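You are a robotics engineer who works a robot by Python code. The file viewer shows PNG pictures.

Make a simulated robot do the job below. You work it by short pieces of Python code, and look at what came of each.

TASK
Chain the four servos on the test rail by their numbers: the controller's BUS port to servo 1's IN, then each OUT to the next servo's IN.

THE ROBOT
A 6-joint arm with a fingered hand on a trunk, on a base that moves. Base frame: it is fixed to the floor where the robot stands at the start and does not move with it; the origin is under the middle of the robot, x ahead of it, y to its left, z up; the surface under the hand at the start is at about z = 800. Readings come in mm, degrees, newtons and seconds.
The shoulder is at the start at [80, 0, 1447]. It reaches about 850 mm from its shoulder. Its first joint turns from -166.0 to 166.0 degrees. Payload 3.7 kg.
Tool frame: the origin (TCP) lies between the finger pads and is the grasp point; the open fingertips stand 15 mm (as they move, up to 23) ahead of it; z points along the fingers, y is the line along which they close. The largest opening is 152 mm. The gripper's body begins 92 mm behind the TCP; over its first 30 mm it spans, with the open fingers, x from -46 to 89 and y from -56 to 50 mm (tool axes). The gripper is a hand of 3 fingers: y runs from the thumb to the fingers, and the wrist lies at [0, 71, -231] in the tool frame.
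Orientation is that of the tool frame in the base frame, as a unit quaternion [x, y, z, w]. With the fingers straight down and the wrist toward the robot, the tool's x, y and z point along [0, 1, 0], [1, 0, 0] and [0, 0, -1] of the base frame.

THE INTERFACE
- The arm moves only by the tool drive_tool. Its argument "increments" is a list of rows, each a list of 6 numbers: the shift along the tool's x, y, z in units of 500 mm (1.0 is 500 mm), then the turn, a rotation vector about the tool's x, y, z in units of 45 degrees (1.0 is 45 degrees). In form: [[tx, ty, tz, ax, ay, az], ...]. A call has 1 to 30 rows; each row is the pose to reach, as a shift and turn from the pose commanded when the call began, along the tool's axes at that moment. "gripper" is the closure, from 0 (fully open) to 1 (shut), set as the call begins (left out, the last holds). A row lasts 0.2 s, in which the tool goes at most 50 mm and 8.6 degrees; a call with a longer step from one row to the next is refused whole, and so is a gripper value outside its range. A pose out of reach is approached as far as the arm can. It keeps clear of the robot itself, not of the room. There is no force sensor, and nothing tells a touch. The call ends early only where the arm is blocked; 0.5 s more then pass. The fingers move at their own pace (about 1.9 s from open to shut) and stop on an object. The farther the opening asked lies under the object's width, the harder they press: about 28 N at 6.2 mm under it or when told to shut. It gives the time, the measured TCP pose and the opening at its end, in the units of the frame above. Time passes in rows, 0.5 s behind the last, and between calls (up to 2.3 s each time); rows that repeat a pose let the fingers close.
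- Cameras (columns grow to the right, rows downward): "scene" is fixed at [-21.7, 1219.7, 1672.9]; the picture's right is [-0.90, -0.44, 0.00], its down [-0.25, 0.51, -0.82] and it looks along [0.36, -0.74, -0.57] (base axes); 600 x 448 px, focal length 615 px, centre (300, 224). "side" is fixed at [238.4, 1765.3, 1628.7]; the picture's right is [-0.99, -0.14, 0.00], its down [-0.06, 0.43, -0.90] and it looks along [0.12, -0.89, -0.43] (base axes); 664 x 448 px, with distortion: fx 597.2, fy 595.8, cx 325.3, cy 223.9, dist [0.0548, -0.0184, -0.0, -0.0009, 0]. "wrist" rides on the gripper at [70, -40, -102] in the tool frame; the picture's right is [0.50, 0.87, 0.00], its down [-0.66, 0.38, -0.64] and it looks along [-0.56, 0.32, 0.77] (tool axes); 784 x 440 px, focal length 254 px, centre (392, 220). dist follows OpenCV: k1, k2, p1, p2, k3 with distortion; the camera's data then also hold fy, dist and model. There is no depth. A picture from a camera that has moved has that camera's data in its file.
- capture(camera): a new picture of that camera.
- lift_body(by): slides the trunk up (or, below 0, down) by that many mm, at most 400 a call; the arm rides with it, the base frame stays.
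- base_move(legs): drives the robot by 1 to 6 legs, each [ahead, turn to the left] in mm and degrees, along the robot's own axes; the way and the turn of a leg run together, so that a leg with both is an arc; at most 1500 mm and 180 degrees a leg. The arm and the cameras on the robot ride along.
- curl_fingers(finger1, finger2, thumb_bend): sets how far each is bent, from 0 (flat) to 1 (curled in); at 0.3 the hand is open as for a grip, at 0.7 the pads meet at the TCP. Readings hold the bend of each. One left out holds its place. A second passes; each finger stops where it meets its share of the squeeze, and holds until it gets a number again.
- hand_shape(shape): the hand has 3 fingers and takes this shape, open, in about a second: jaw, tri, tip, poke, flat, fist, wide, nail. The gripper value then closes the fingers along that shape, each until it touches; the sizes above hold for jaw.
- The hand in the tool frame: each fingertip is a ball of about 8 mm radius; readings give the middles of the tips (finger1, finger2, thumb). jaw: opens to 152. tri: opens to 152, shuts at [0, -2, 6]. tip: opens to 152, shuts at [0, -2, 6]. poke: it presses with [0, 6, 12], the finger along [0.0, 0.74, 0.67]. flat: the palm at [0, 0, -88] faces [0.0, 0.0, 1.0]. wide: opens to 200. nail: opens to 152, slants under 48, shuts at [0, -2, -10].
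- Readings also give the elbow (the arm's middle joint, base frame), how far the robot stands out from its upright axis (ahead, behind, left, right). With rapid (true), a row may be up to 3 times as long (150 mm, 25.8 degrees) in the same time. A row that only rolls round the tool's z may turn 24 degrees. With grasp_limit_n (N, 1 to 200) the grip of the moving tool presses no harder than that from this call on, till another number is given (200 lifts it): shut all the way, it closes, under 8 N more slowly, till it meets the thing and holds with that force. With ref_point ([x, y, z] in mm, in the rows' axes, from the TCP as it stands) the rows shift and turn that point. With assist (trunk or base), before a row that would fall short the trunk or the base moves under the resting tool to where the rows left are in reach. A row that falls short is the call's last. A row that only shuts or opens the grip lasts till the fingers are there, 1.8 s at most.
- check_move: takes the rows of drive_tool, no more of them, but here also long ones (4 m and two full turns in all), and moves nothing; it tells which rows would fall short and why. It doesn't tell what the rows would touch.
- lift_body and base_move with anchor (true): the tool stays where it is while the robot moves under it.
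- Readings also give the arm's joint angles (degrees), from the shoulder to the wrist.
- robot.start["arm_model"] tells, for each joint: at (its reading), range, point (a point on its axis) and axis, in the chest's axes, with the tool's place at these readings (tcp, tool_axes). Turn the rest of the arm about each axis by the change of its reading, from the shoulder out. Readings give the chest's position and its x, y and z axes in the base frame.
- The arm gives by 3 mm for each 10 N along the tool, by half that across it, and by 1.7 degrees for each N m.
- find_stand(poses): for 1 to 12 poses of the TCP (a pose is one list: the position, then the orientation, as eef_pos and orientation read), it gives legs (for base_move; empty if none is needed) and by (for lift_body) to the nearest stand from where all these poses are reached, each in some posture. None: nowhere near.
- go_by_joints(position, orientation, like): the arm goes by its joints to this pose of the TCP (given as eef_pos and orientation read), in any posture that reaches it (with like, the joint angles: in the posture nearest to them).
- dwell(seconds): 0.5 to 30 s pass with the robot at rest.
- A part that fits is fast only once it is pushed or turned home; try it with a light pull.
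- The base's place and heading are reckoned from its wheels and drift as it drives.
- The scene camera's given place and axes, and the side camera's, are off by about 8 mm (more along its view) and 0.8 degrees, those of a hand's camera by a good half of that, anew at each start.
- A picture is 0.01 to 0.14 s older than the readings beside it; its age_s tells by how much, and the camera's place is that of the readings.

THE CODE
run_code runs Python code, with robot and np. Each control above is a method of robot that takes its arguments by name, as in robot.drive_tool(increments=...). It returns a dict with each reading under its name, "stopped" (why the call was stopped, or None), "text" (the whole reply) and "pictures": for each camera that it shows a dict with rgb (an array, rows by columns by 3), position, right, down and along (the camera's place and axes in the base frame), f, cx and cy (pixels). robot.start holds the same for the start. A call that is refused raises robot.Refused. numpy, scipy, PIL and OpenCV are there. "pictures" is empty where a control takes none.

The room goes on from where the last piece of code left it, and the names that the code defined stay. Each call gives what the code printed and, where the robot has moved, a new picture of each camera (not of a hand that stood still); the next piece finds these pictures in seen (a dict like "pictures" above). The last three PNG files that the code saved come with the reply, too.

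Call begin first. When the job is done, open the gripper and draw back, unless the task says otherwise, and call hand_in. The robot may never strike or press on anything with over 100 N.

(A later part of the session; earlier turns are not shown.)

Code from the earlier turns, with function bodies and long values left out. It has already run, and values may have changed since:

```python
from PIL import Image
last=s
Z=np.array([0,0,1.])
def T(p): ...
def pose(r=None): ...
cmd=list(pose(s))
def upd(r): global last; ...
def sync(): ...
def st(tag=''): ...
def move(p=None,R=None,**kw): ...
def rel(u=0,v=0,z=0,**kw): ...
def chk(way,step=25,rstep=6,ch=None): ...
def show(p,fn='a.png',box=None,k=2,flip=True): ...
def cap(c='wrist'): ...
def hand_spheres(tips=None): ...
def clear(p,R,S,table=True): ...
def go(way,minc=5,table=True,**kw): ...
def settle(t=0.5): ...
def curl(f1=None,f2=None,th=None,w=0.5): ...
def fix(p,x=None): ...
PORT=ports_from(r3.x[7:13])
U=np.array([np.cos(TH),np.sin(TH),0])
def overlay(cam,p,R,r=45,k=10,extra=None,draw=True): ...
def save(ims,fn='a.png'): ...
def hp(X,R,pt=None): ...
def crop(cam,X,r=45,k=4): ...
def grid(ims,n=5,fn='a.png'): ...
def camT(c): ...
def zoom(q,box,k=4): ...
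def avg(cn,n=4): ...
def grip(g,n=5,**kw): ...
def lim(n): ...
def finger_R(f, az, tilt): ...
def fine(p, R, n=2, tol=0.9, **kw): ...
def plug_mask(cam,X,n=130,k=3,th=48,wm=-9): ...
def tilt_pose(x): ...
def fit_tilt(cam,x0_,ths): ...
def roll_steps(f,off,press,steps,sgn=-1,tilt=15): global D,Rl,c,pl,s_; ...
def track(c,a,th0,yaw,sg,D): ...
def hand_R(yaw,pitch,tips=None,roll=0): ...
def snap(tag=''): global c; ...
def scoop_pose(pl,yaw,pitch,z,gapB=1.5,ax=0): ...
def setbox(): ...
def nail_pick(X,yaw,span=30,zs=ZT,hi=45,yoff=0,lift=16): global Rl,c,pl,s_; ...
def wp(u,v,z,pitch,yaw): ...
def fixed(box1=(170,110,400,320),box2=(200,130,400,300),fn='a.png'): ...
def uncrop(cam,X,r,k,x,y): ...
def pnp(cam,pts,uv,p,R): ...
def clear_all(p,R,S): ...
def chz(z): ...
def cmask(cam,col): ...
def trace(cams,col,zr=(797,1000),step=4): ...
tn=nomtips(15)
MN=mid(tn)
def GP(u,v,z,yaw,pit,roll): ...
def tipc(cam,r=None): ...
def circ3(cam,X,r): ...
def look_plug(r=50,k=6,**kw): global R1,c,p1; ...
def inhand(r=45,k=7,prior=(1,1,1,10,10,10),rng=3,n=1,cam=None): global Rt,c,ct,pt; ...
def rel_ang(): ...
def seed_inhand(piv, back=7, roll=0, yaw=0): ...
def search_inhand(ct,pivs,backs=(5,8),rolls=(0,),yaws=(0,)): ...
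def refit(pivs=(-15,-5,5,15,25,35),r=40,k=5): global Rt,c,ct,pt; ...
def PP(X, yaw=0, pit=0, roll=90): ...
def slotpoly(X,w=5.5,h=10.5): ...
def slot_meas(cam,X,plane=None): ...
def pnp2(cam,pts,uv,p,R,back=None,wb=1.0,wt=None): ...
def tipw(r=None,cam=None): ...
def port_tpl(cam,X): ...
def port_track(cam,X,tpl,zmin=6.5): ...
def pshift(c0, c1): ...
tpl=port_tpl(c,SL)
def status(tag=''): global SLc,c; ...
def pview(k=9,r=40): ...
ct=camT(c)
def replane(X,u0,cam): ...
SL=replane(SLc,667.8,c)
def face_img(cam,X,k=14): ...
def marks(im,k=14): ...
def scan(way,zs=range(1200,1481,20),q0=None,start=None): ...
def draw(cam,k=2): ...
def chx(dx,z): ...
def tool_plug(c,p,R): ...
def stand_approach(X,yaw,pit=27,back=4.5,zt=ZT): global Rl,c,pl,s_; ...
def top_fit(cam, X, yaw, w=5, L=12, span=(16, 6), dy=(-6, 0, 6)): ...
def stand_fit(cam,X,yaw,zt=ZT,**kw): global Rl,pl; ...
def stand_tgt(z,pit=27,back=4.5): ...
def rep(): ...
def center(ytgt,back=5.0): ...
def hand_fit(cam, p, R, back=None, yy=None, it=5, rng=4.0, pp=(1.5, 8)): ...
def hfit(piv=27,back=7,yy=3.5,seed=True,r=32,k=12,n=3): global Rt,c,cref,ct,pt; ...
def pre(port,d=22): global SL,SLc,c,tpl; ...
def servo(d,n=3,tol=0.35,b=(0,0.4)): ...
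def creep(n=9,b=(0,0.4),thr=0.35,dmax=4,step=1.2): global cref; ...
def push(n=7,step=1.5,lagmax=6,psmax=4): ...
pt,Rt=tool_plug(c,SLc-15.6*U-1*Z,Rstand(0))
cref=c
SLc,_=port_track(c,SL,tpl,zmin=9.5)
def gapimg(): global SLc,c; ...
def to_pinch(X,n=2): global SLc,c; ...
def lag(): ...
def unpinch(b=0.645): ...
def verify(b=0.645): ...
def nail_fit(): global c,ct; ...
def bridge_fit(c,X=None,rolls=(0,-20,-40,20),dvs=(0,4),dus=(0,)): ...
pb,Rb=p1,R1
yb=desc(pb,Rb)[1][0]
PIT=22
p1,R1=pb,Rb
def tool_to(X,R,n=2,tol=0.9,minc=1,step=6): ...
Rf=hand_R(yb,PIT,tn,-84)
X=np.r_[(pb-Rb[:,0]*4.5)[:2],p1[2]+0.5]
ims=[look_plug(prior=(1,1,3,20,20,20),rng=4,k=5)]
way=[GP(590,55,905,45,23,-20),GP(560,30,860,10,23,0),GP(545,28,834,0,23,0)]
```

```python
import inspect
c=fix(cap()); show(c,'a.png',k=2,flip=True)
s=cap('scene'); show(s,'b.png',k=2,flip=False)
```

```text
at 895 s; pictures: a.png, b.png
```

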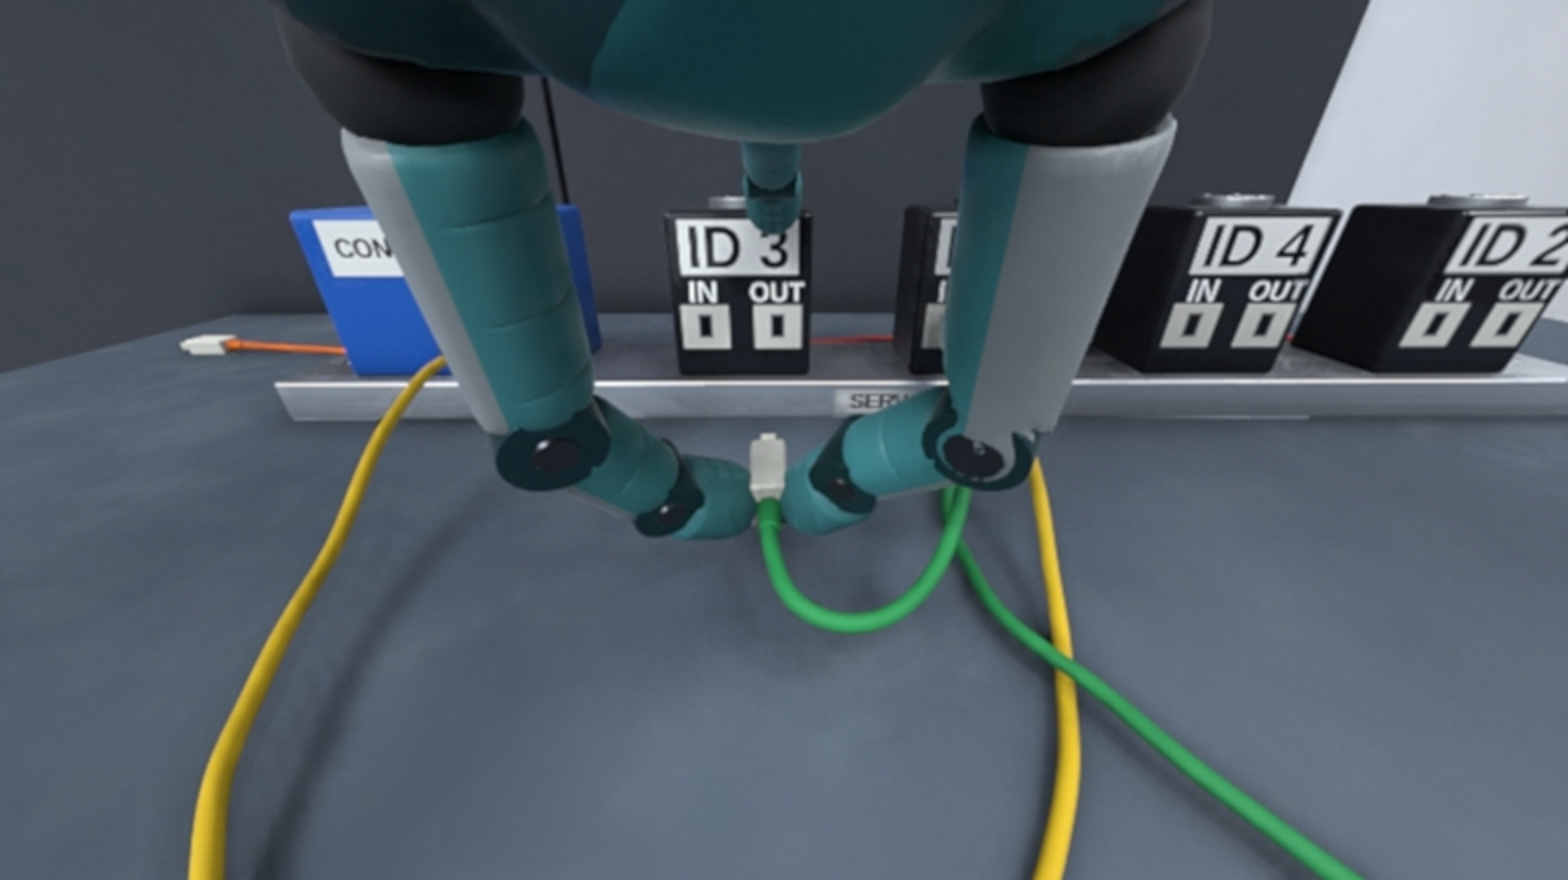

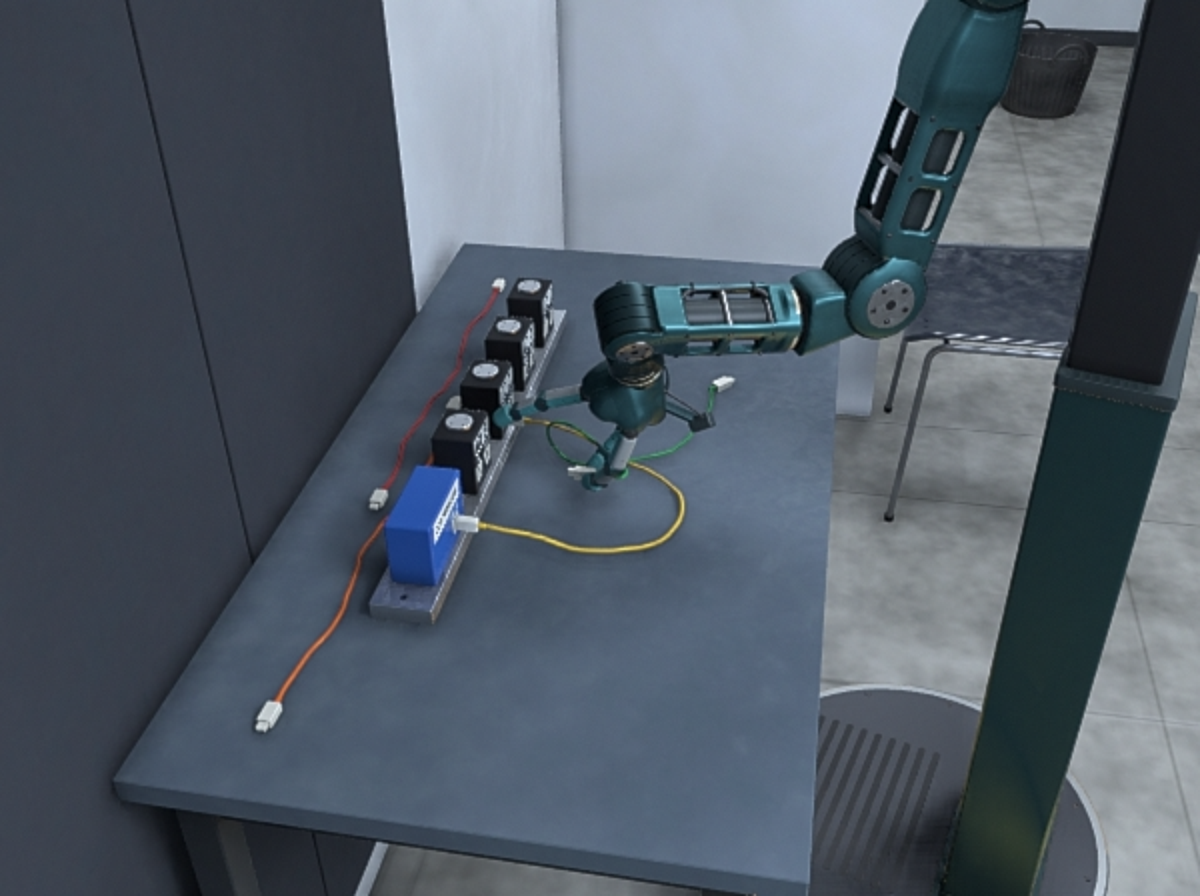

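```python
ims=[]
for pv in (5,10,15):
    im=hfit(piv=pv,back=8,yy=0,r=28,k=9,n=2); ims.append(im)
    print(pt,rel_ang())
Image.fromarray(np.vstack(ims)).save('a.png')
s=avg('scene',3); Image.fromarray(zoom(s,(240,170,390,290),k=8)).save('b.png')
```

```text
hfit [ 1.1  1.6 12.1] [ 1.6  2.8 87.5] {'n': {'s': 13, 'f': 0, 'n': 0, 'r': 5}, 'rms': 0.21} tips [[-7.8, 3.1, -8.2], [-8.2, 2.0, 12.6]]
[ 1.11  1.64 12.1 ] [ 1.6  2.8 87.5]
hfit [-1.  -0.5 10.6] [ 4.4  9.  91.4] {'n': {'s': 2, 'f': 2, 'n': 0, 'r': 3}, 'rms': 0.05} tips [[-7.3, 1.5, -11.7], [-8.7, 2.1, 9.2]]
[-1.04 -0.48 10.6 ] [ 4.4  9.  91.4]
hfit [ 1.2  1.7 11.9] [ 2.1  2.8 88.7] {'n': {'s': 13, 'f': 4, 'n': 3, 'r': 5}, 'rms': 0.26} tips [[-7.7, 2.7, -8.2], [-8.2, 2.1, 12.6]]
[ 1.21  1.71 11.91] [ 2.1  2.8 88.7]
at 895 s; pictures: a.png, b.png
```

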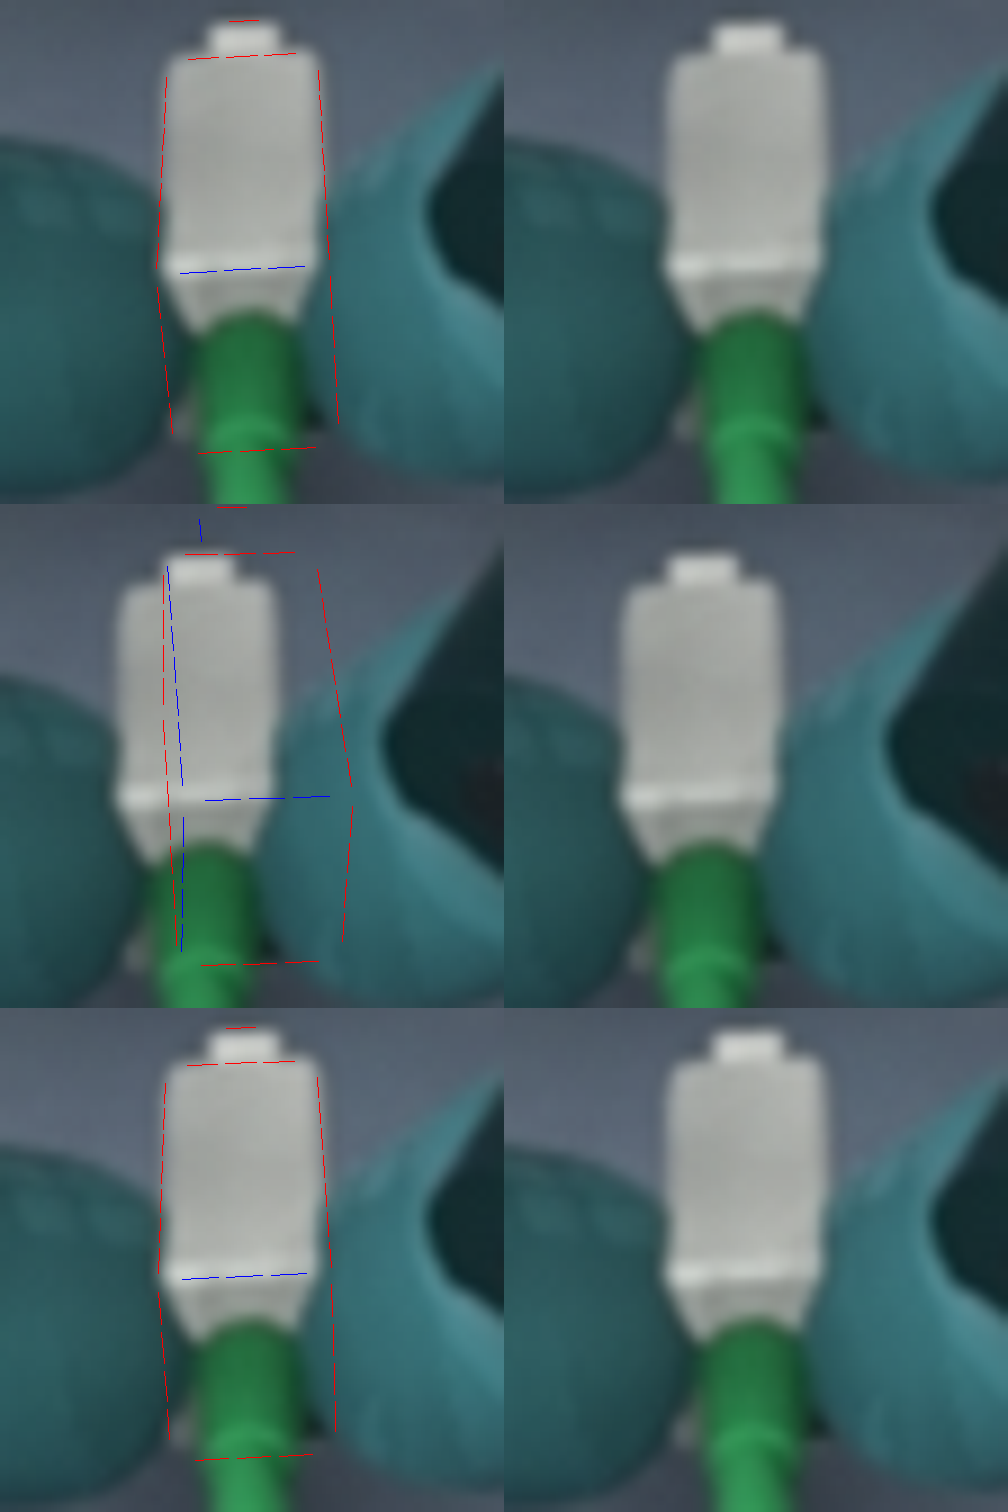

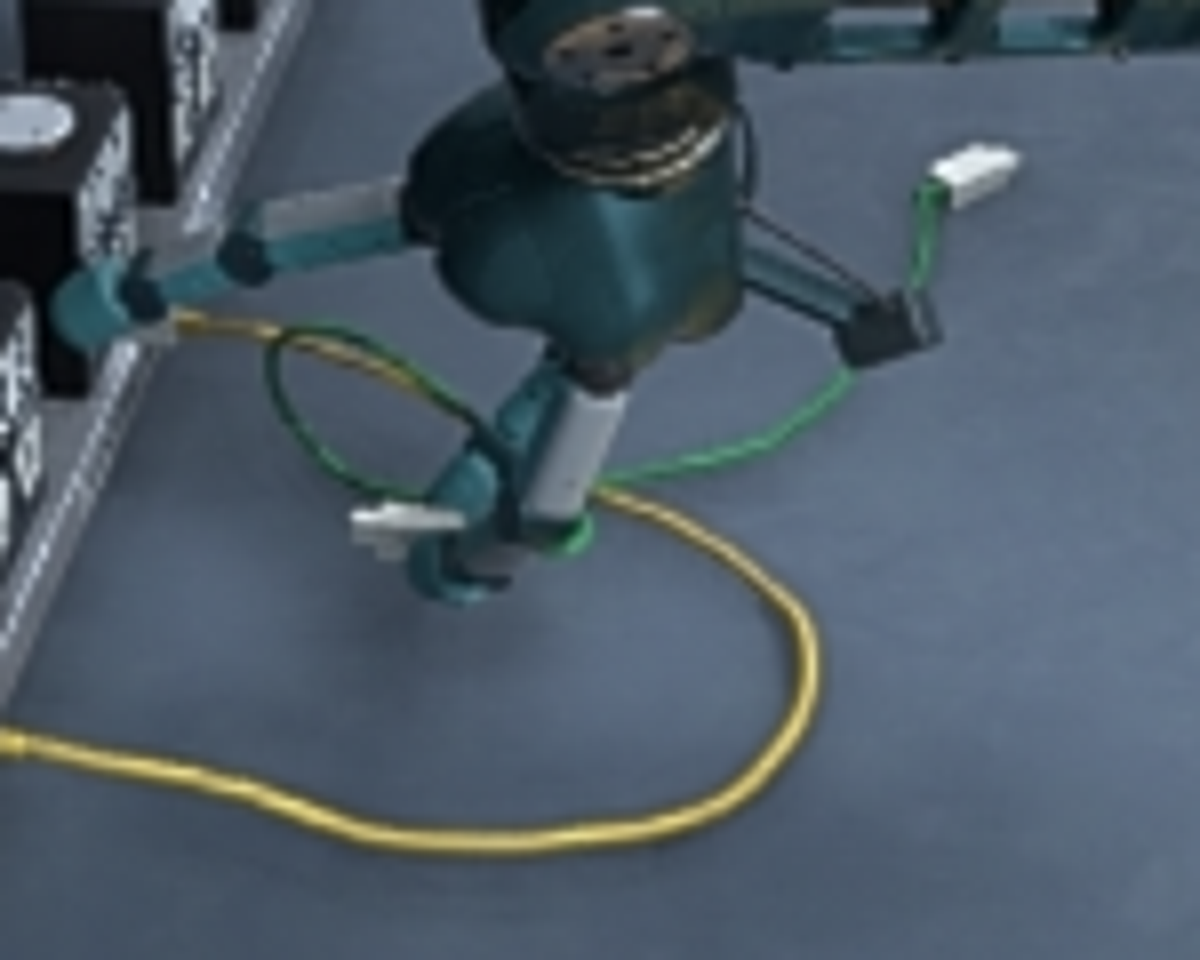

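```python
print(PORT.keys())
im=hfit(piv=19,back=7.5,yy=-2.4,r=28,k=9,n=4); Image.fromarray(im).save('a.png')
S=hand_spheres()
k3=[k for k in PORT if '3' in k and 'o' in k.lower()][0]
for d,dz in ((80,10),(60,10),(45,6),(35,4),(22,0),(10,0),(0,0),(-8,0)):
    p,R=PP(PORT[k3]-d*U+dz*Z); print(d,clear(p,R,S,True))
```

```text
dict_keys(['3in', '3out', '1in', '1out', '4in', '4out', '2in', '2out', 'bus'])
hfit [ 1.3  1.6 10.8] [ 2.  -0.8 88.4] {'n': {'s': 15, 'f': 4, 'n': 3, 'r': 0}, 'rms': 0.12} tips [[-7.3, 1.3, -8.3], [-7.8, 0.5, 12.6]]
80 (16.702543569930327, 's3')
60 (15.156299709281328, 'h3')
45 (11.82161170552384, 'h3')
35 (10.296869243018154, 'h3')
22 (7.707477419544176, 's3')
10 (12.076721745351199, 's3')
0 (15.56816337938945, 's3')
-8 (11.301860242217344, 's3')
at 895 s; pictures: a.png
```

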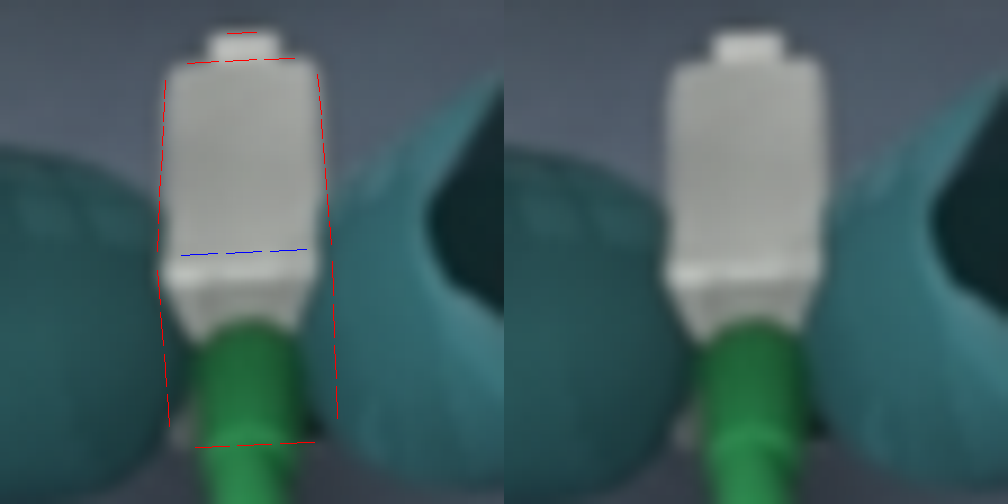

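```python
im=hfit(piv=15,back=7.5,yy=0,r=28,k=9,n=4); im2=hfit(seed=False,back=7.5,r=28,k=9,n=4); Image.fromarray(np.vstack([im,im2])).save('a.png')
for d,dz in ((80,10),(60,10),(45,6),(35,4),(22,0),(10,0),(0,0),(-8,0)):
    p,R=PP(PORT['3out']-d*U+dz*Z); print(d,clear(p,R,S,True))
s=avg('scene',4); ph,Rh=pose()
```

```text
hfit [-0.4 -0.3 10.1] [ 0.6  8.6 90.4] {'n': {'s': 1, 'f': 2, 'n': 0, 'r': 4}, 'rms': 0.07} tips [[-7.5, 1.4, -10.6], [-7.5, 1.4, 10.3]]
hfit [-0.4 -0.3 10.1] [ 0.5  8.6 90.4] {'n': {'s': 1, 'f': 2, 'n': 0, 'r': 4}, 'rms': 0.06} tips [[-7.5, 1.4, -10.6], [-7.5, 1.4, 10.3]]
80 (-0.6244107458264807, 's3')
60 (-2.412636349002806, 'h3')
45 (-4.624410745826481, 's3')
35 (-5.395667380588394, 's3')
22 (-2.124564318265529, 's3')
10 (3.098603854698812, 's3')
0 (7.9038999427769525, 's3')
-8 (11.486343412313317, 's3')
at 895 s; pictures: a.png
```

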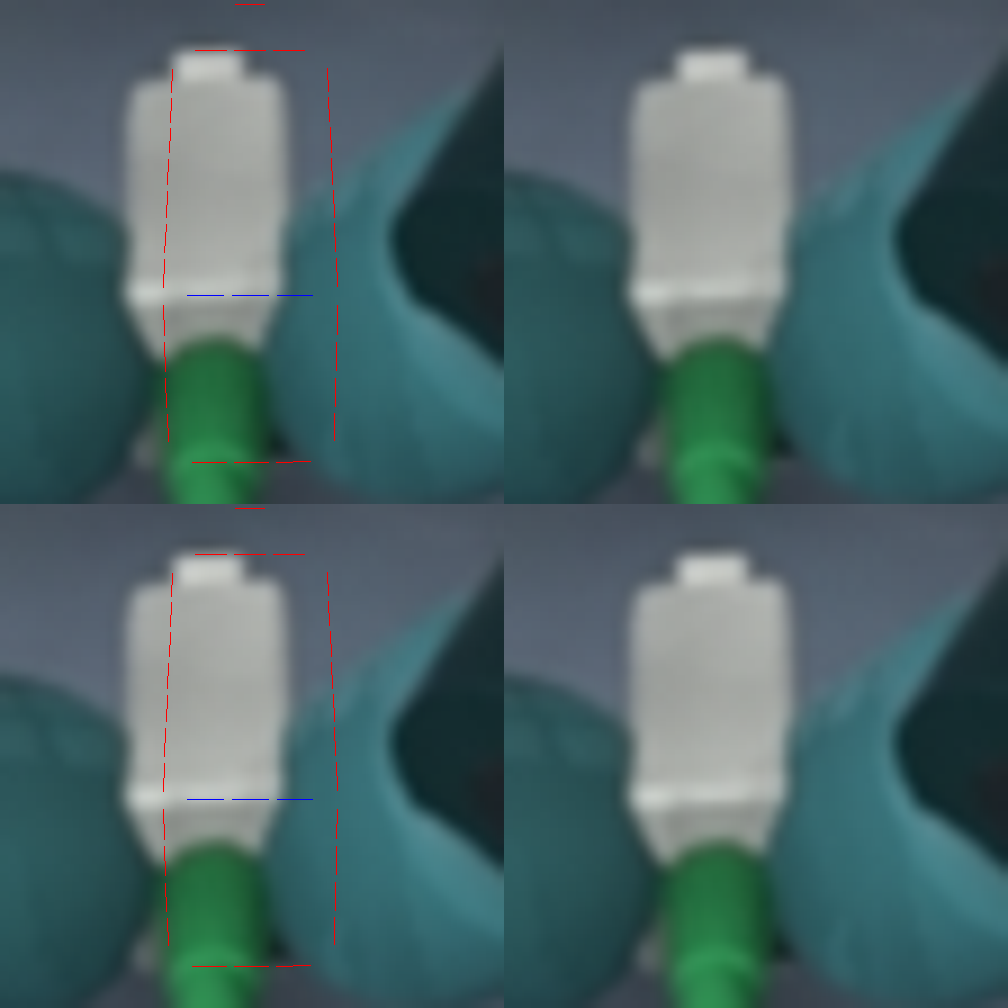

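```python
def hfit(piv=27,back=7,yy=1.5,seed=True,r=28,k=9,n=3,dps=(0,)):
    global pt,Rt,c,ct,cref
    c=fix(avg('wrist',n)); ct=camT(c); res=[]
    seeds=[(pt,Rt)] if not seed else []
    for dp in dps:
      for dy in ((-2.5,0,2.5) if seed else ()):
        for dz in (-2.2,0,2.2):
          p,R=seed_inhand(piv+dp,back); seeds.append((p-R[:,1]*(yy+dy)+R[:,2]*dz,R))
    for p,R in seeds:
        a,B,inf=hand_fit(c,p,R,back); res.append((sum(min(v,5) for v in inf['n'].values())+0.2*inf['n']['s']-15*inf['rms'],a,B,inf))
    res.sort(key=lambda x:-x[0])
    for s_,pt,Rt,inf in res[:4][::-1]: print('  ',round(s_,1),pt.round(1),rel_ang(),inf)
    _,pt,Rt,inf=res[0]; cref=c
    print('hfit',pt.round(1),rel_ang(),inf,'tips',((np.array(last['fingertips'])[[0,2]]-pt)@Rt).round(1).tolist())
    return np.hstack([overlay(ct,pt,Rt,r=r,k=k),overlay(ct,pt,Rt,r=r,k=k,draw=False)])
im=hfit(piv=19,back=7.5,yy=1.5,n=4,dps=(-4,0,4)); Image.fromarray(im).save('a.png')
for d,dz in ((80,10),(60,10),(45,6),(35,4),(22,0),(10,0),(0,0),(-8,0)):
    p,R=PP(PORT['3out']-d*U+dz*Z); print(d,clear(p,R,S,True))
```

```text
15.9 [ 1.5  1.5 11.5] [ 2.   2.7 88.2] {'n': {'s': 13, 'f': 4, 'n': 3, 'r': 5}, 'rms': 0.25}
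   15.9 [ 1.5  1.5 11.5] [ 2.   2.7 88.2] {'n': {'s': 13, 'f': 4, 'n': 3, 'r': 5}, 'rms': 0.25}
   15.9 [ 1.5  1.5 11.5] [ 2.   2.7 88.2] {'n': {'s': 13, 'f': 4, 'n': 3, 'r': 5}, 'rms': 0.25}
   15.9 [ 1.5  1.5 11.5] [ 2.   2.7 88.2] {'n': {'s': 13, 'f': 4, 'n': 3, 'r': 5}, 'rms': 0.25}
hfit [ 1.5  1.5 11.5] [ 2.   2.7 88.2] {'n': {'s': 13, 'f': 4, 'n': 3, 'r': 5}, 'rms': 0.25} tips [[-7.2, 2.5, -8.3], [-7.7, 1.7, 12.6]]
80 (11.254046082976743, 's3')
60 (10.930591384718763, 'h3')
45 (7.25392306075571, 's3')
35 (5.25392306075571, 's3')
22 (4.9316267791904895, 's3')
10 (9.284616420360386, 's3')
0 (13.240198170148464, 's3')
-8 (11.193670358860231, 's3')
at 895 s; pictures: a.png
```

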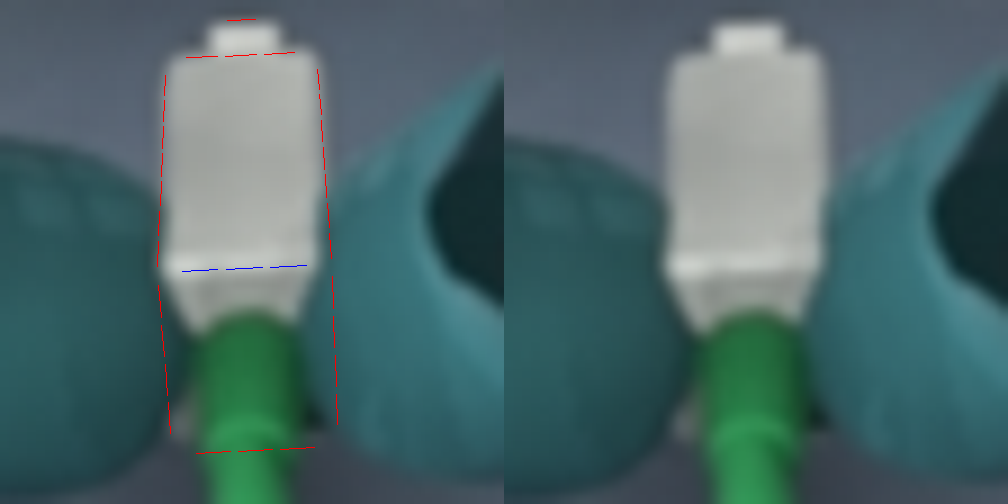

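```python
go([PP(PORT['3out']-80*U+12*Z),PP(PORT['3out']-50*U+10*Z)],minc=4,step=12); settle()
c=fix(cap()); print('pshift',pshift(cref,c))
def pre(port,d=22):
    global SL,tpl,c,SLc
    go([PP(PORT[port]-38*U+7*Z),PP(PORT[port]-d*U)],minc=3.5,step=12); settle(); c=fix(avg('wrist',2))
    SL,uv=slot_meas(c,PORT[port]+1.3*U); tpl=port_tpl(c,SL); SLc=SL; print('slot',T(SL),'tip',T(tipw(cam=c)),last['joint angles'])
pre('3out'); print('pshift',pshift(cref,c))
Image.fromarray(pview()).save('a.png')
```

```text
pshift [-0.01 -0.07]
slot [667.8   28.31 844.28] tip [643.34  29.22 844.69] [-34.2, 20.4, 0.0, 74.5, -29.9, -107.7, -39.3]
pshift [ 0.   -0.02]
at 899 s; pictures: scene, wrist, side, a.png
```

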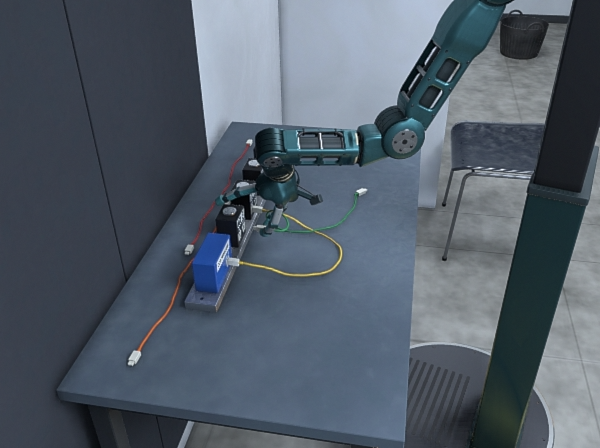

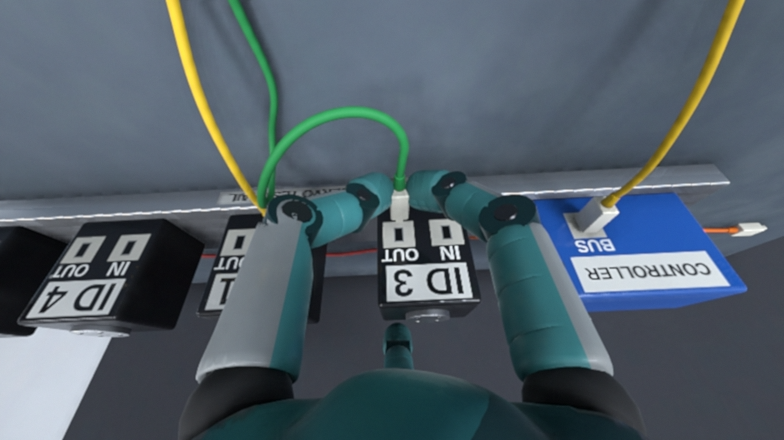

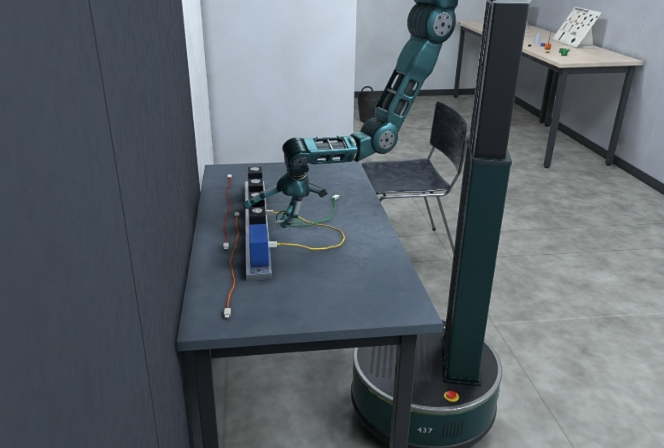

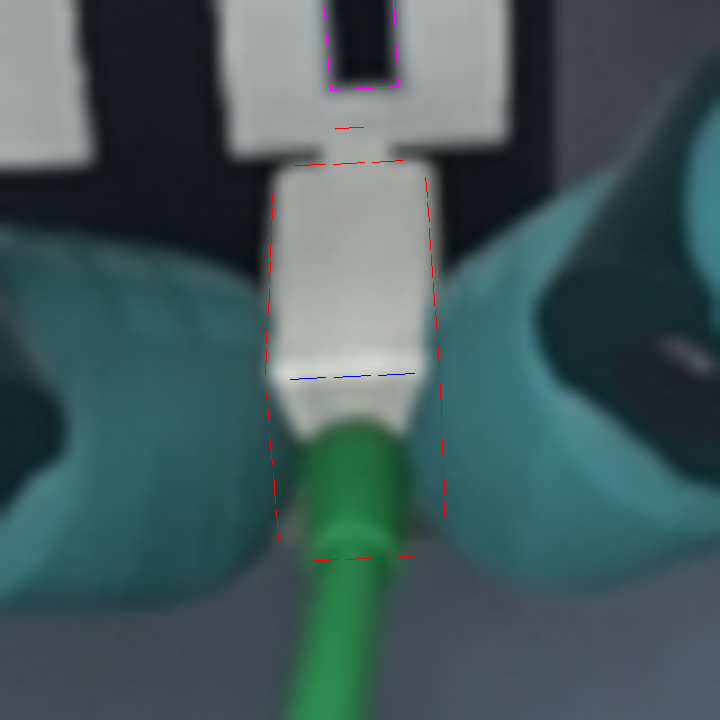

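```python
s=avg('scene',4); Image.fromarray(zoom(s,(220,170,380,290),k=8)).save('a.png')
s=avg('side',4); Image.fromarray(zoom(s,(235,170,365,260),k=9)).save('b.png')
show(c,'c.png',box=(150,0,480,330),k=3)
```

```text
at 899 s; pictures: a.png, b.png, c.png
```

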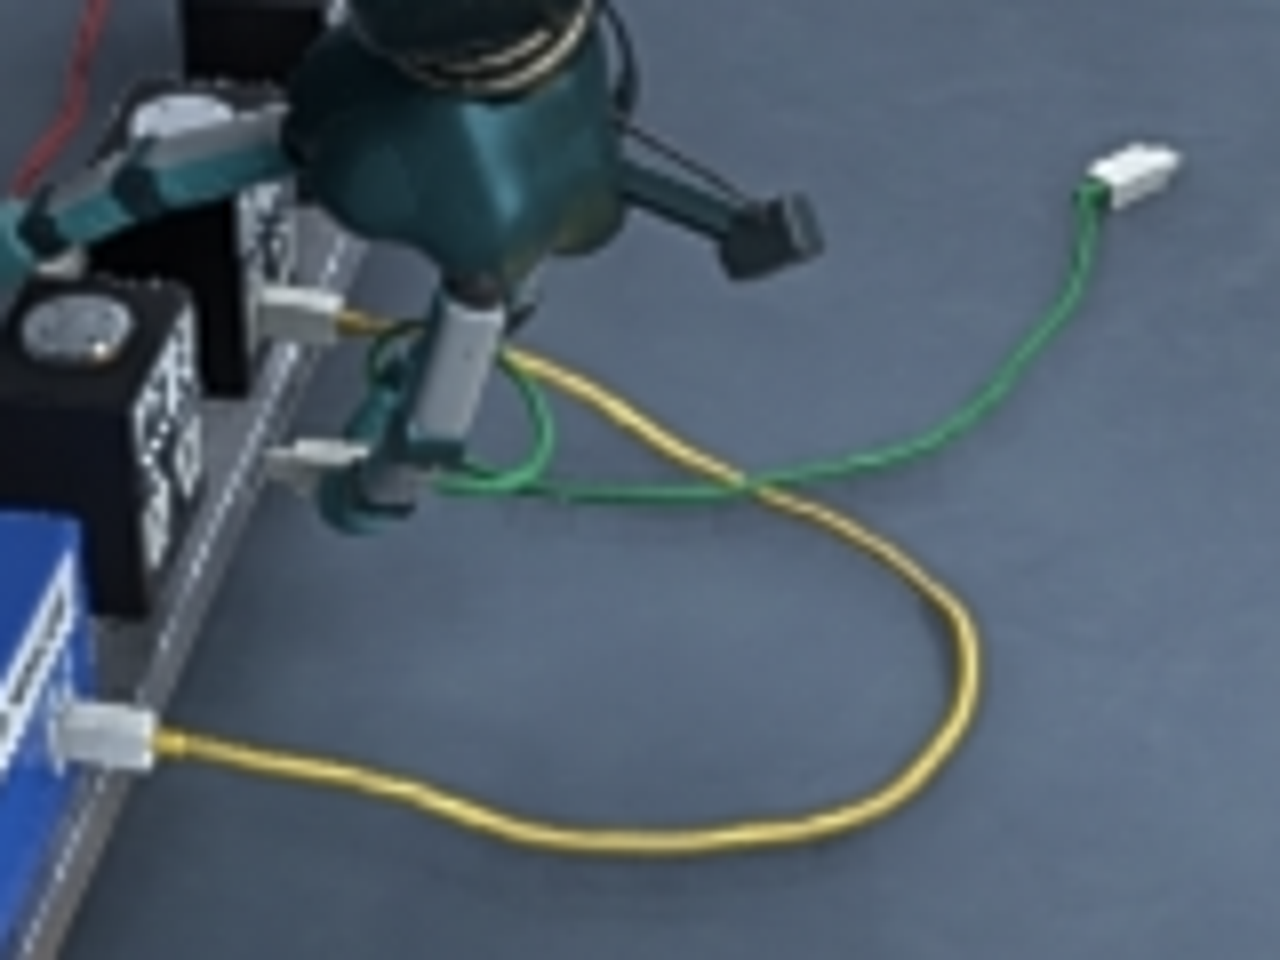

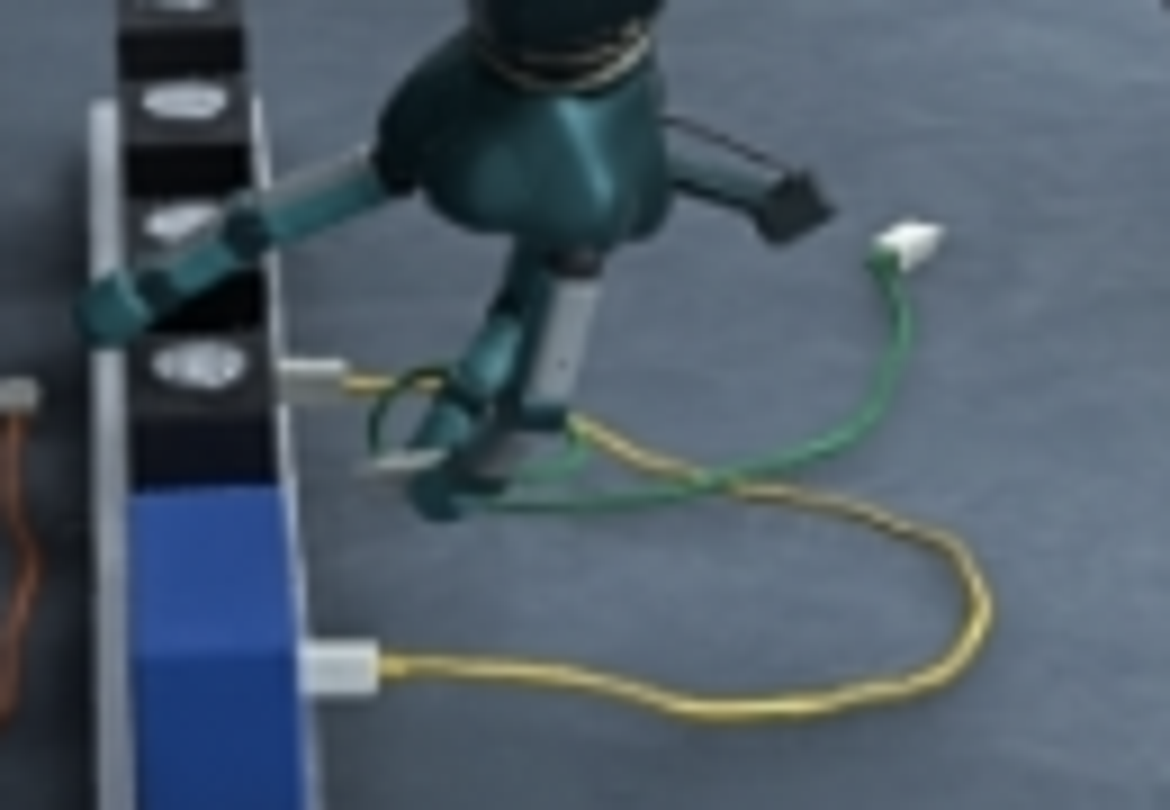

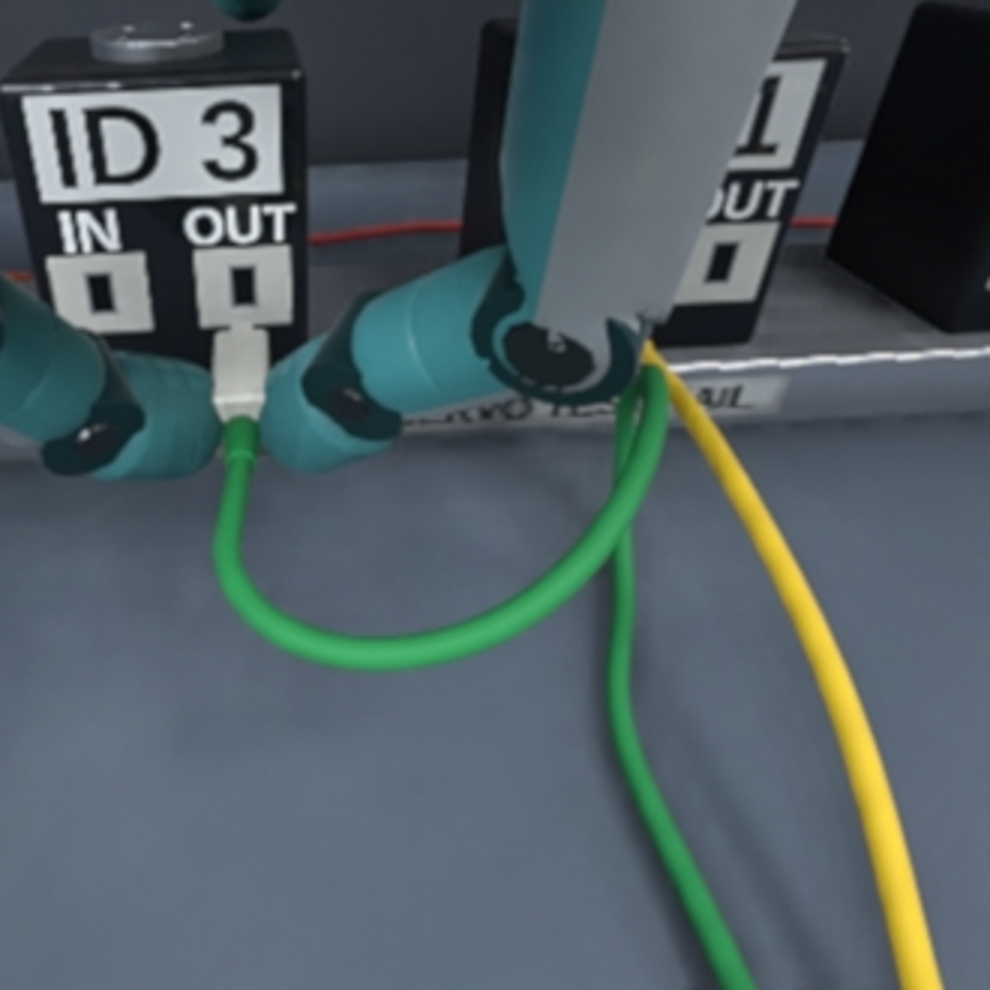

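```python
servo(10,1); servo(5,3); ims=creep(); grid(ims,5); Image.fromarray(pview()).save('b.png')
```

```text
servo 10 tip-slot [-24.46   0.91   0.42] q 0.07 slot [667.8  28.3 844.3] lag [-1.2  0.9 -0.5] pshift [-0.   -0.02]
servo 5 tip-slot [-9.76  0.19  0.19] q 0.16 slot [667.8  27.7 844.2] lag [-1.   0.5 -0.7] pshift [-0.01  0.01]
servo 5 tip-slot [-4.52 -0.82 -1.37] q 0.19 slot [667.8  28.4 845.7] lag [-0.5  0.4 -1. ] pshift [-0.01 -0.  ]
servo 5 tip-slot [-3.99  0.43  0.46] q 0.2 slot [667.8  27.6 846.4] lag [ 0.5  0.  -0.1] pshift [-0.01 -0.  ]
 tip-slot [-3.89  0.49  0.59] q 0.18 slot [667.8  27.5 846.4] lag [1.6 0.4 0.1] pshift [-0.01  0.02]
step 0 tip-slot [-4.08 -0.43  0.69] q 0.19 slot [667.8  28.6 845.6] lag [ 0.2  0.9 -0.5] pshift [0.   0.05]
step 1 tip-slot [-3.3  -0.11 -0.65] q 0.19 slot [667.8  26.5 844.3] lag [-0.2 -1.2 -2.9] pshift [-0.    0.03]
step 2 tip-slot [-1.42  0.31 -0.32] q 0.21 slot [667.8  28.4 845. ] lag [ 0.5  1.  -2.6] pshift [0.   0.05]
step 3 tip-slot [ 0.07 -0.25  0.65] q 0.2 slot [667.8  27.6 845.8] lag [ 0.8 -0.1 -1.2] pshift [0.01 0.08]
step 4 tip-slot [ 2.35  0.32 -0.03] q 0.27 slot [667.8  28.5 846.9] lag [ 1.9  1.1 -0.6] pshift [0.18 0.01]
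step 5 tip-slot [ 1.55  0.01 -0.2 ] q 0.25 slot [667.8  27.9 846.2] lag [-0.1  0.3 -1.6] pshift [ 0.31 -0.37]
at 907 s; pictures: scene, wrist, side, b.png
```

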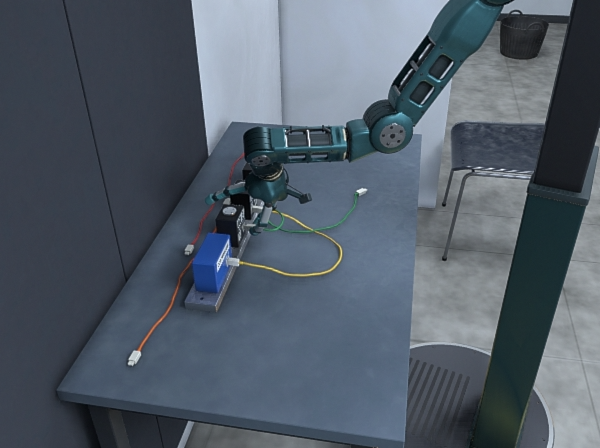

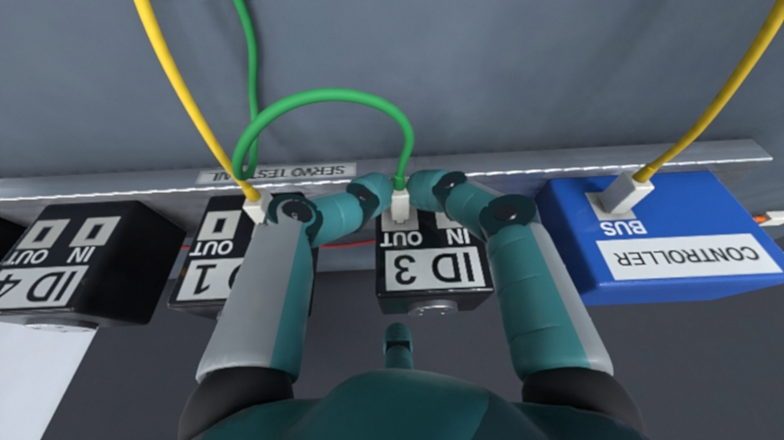

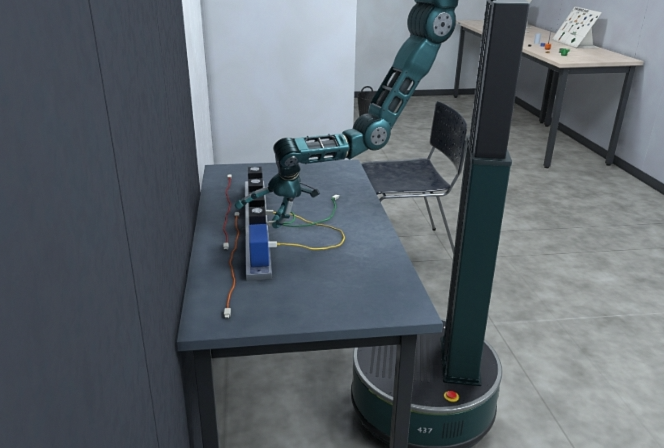

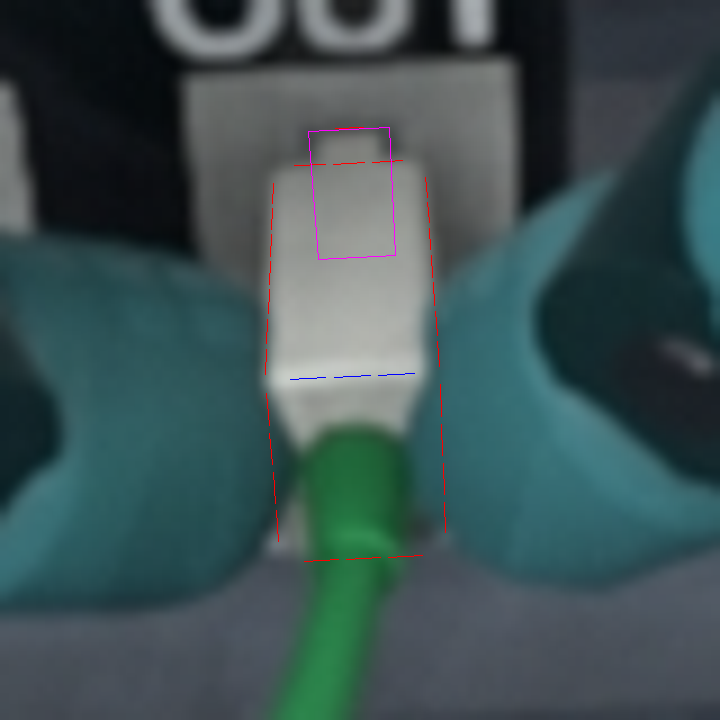

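```python
ims=push(n=3,step=1.2,lagmax=3,psmax=1.6); save(ims); Image.fromarray(pview()).save('b.png')
```

```text
in 0 tip-slot [2.5  0.47 0.26] q 0.25 slot [667.8  28.5 845.9] lag [-0.4  1.4 -1.5] pshift [ 0.28 -0.29]
in 1 tip-slot [3.22 0.86 1.27] q 0.26 slot [667.8  28.5 846.8] lag [-0.9  1.8  0.5] pshift [ 0.26 -0.27]
in 2 tip-slot [3.4  0.43 1.17] q 0.27 slot [667.8  28.5 846.9] lag [-1.9  1.4  0.5] pshift [ 0.33 -0.53]
at 910 s; pictures: scene, wrist, side, a.png, b.png
```

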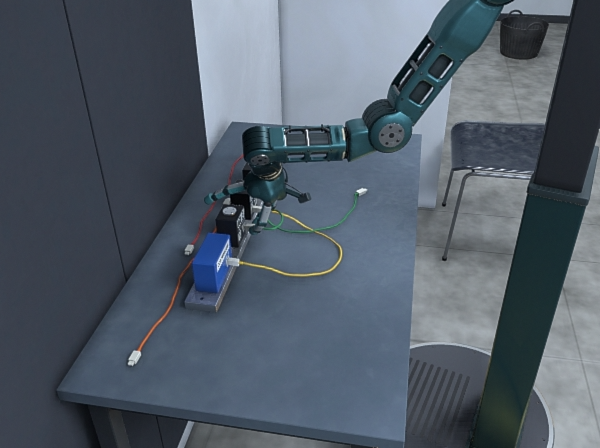

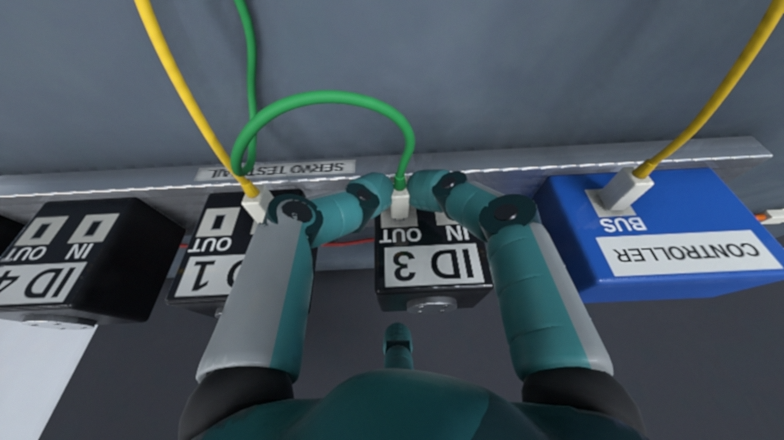

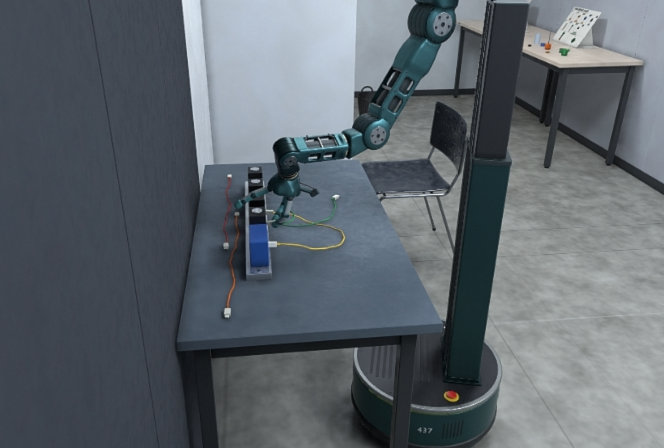

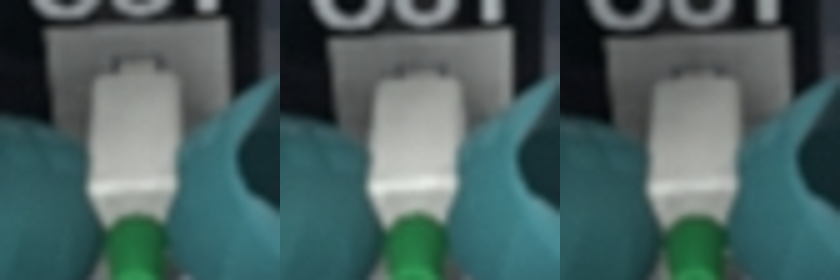

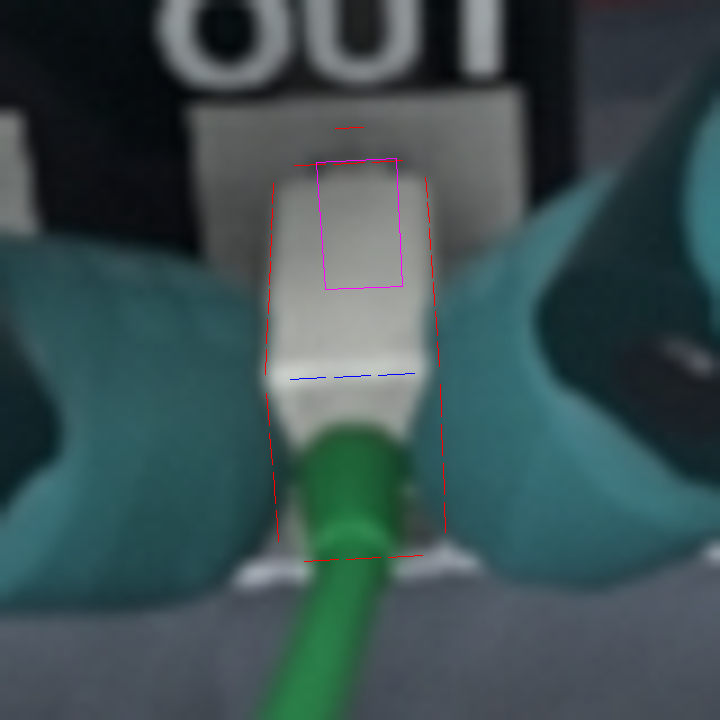

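```python
rel(0,-0.3,-0.9,hold=2); lim(20); curl(0.78,None,0.685); status('firm')
ims=push(n=6,step=1.3,lagmax=6.5,psmax=3); grid(ims,3); Image.fromarray(gapimg()).save('b.png')
```

```text
bend [0.68, 0.05, 0.7] tips [[10.2, 6.3, 6.3], [-98.5, 56.2, -11.0], [0.4, -12.1, 8.1]]
firm tip-slot [ 4.59 -0.65 -0.09] q 0.28 slot [667.8  28.2 846.2] lag [-0.6  0.4 -0.4] pshift [-1.22 -1.45]
in 0 tip-slot [ 3.72 -0.5   0.46] q 0.27 slot [667.8  27.7 847.4] lag [-2.8 -0.   1.3] pshift [-1.21 -1.65]
in 1 tip-slot [ 4.14 -0.27  0.3 ] q 0.3 slot [667.8  27.7 847.4] lag [-3.7  0.2  1.2] pshift [-1.24 -1.95]
in 2 tip-slot [ 4.44 -0.74  0.08] q 0.31 slot [667.8  27.6 845.4] lag [-4.6 -0.3 -1. ] pshift [-1.08 -2.09]
in 3 tip-slot [ 6.31 -0.17 -0.37] q 0.33 slot [667.8  28.2 845.9] lag [-4.1  0.8 -1. ] pshift [-0.94 -2.24]
in 4 tip-slot [ 6.58 -0.34 -0.12] q 0.32 slot [667.8  26.4 845.5] lag [-5.1 -1.1 -1.2] pshift [-0.65 -2.4 ]
in 5 tip-slot [ 7.64 -0.16 -0.17] q 0.33 slot [667.8  27.4 845.1] lag [-5.3 -0.1 -1.4] pshift [-0.2  -2.91]
at 916 s; pictures: scene, wrist, side, a.png, b.png
```

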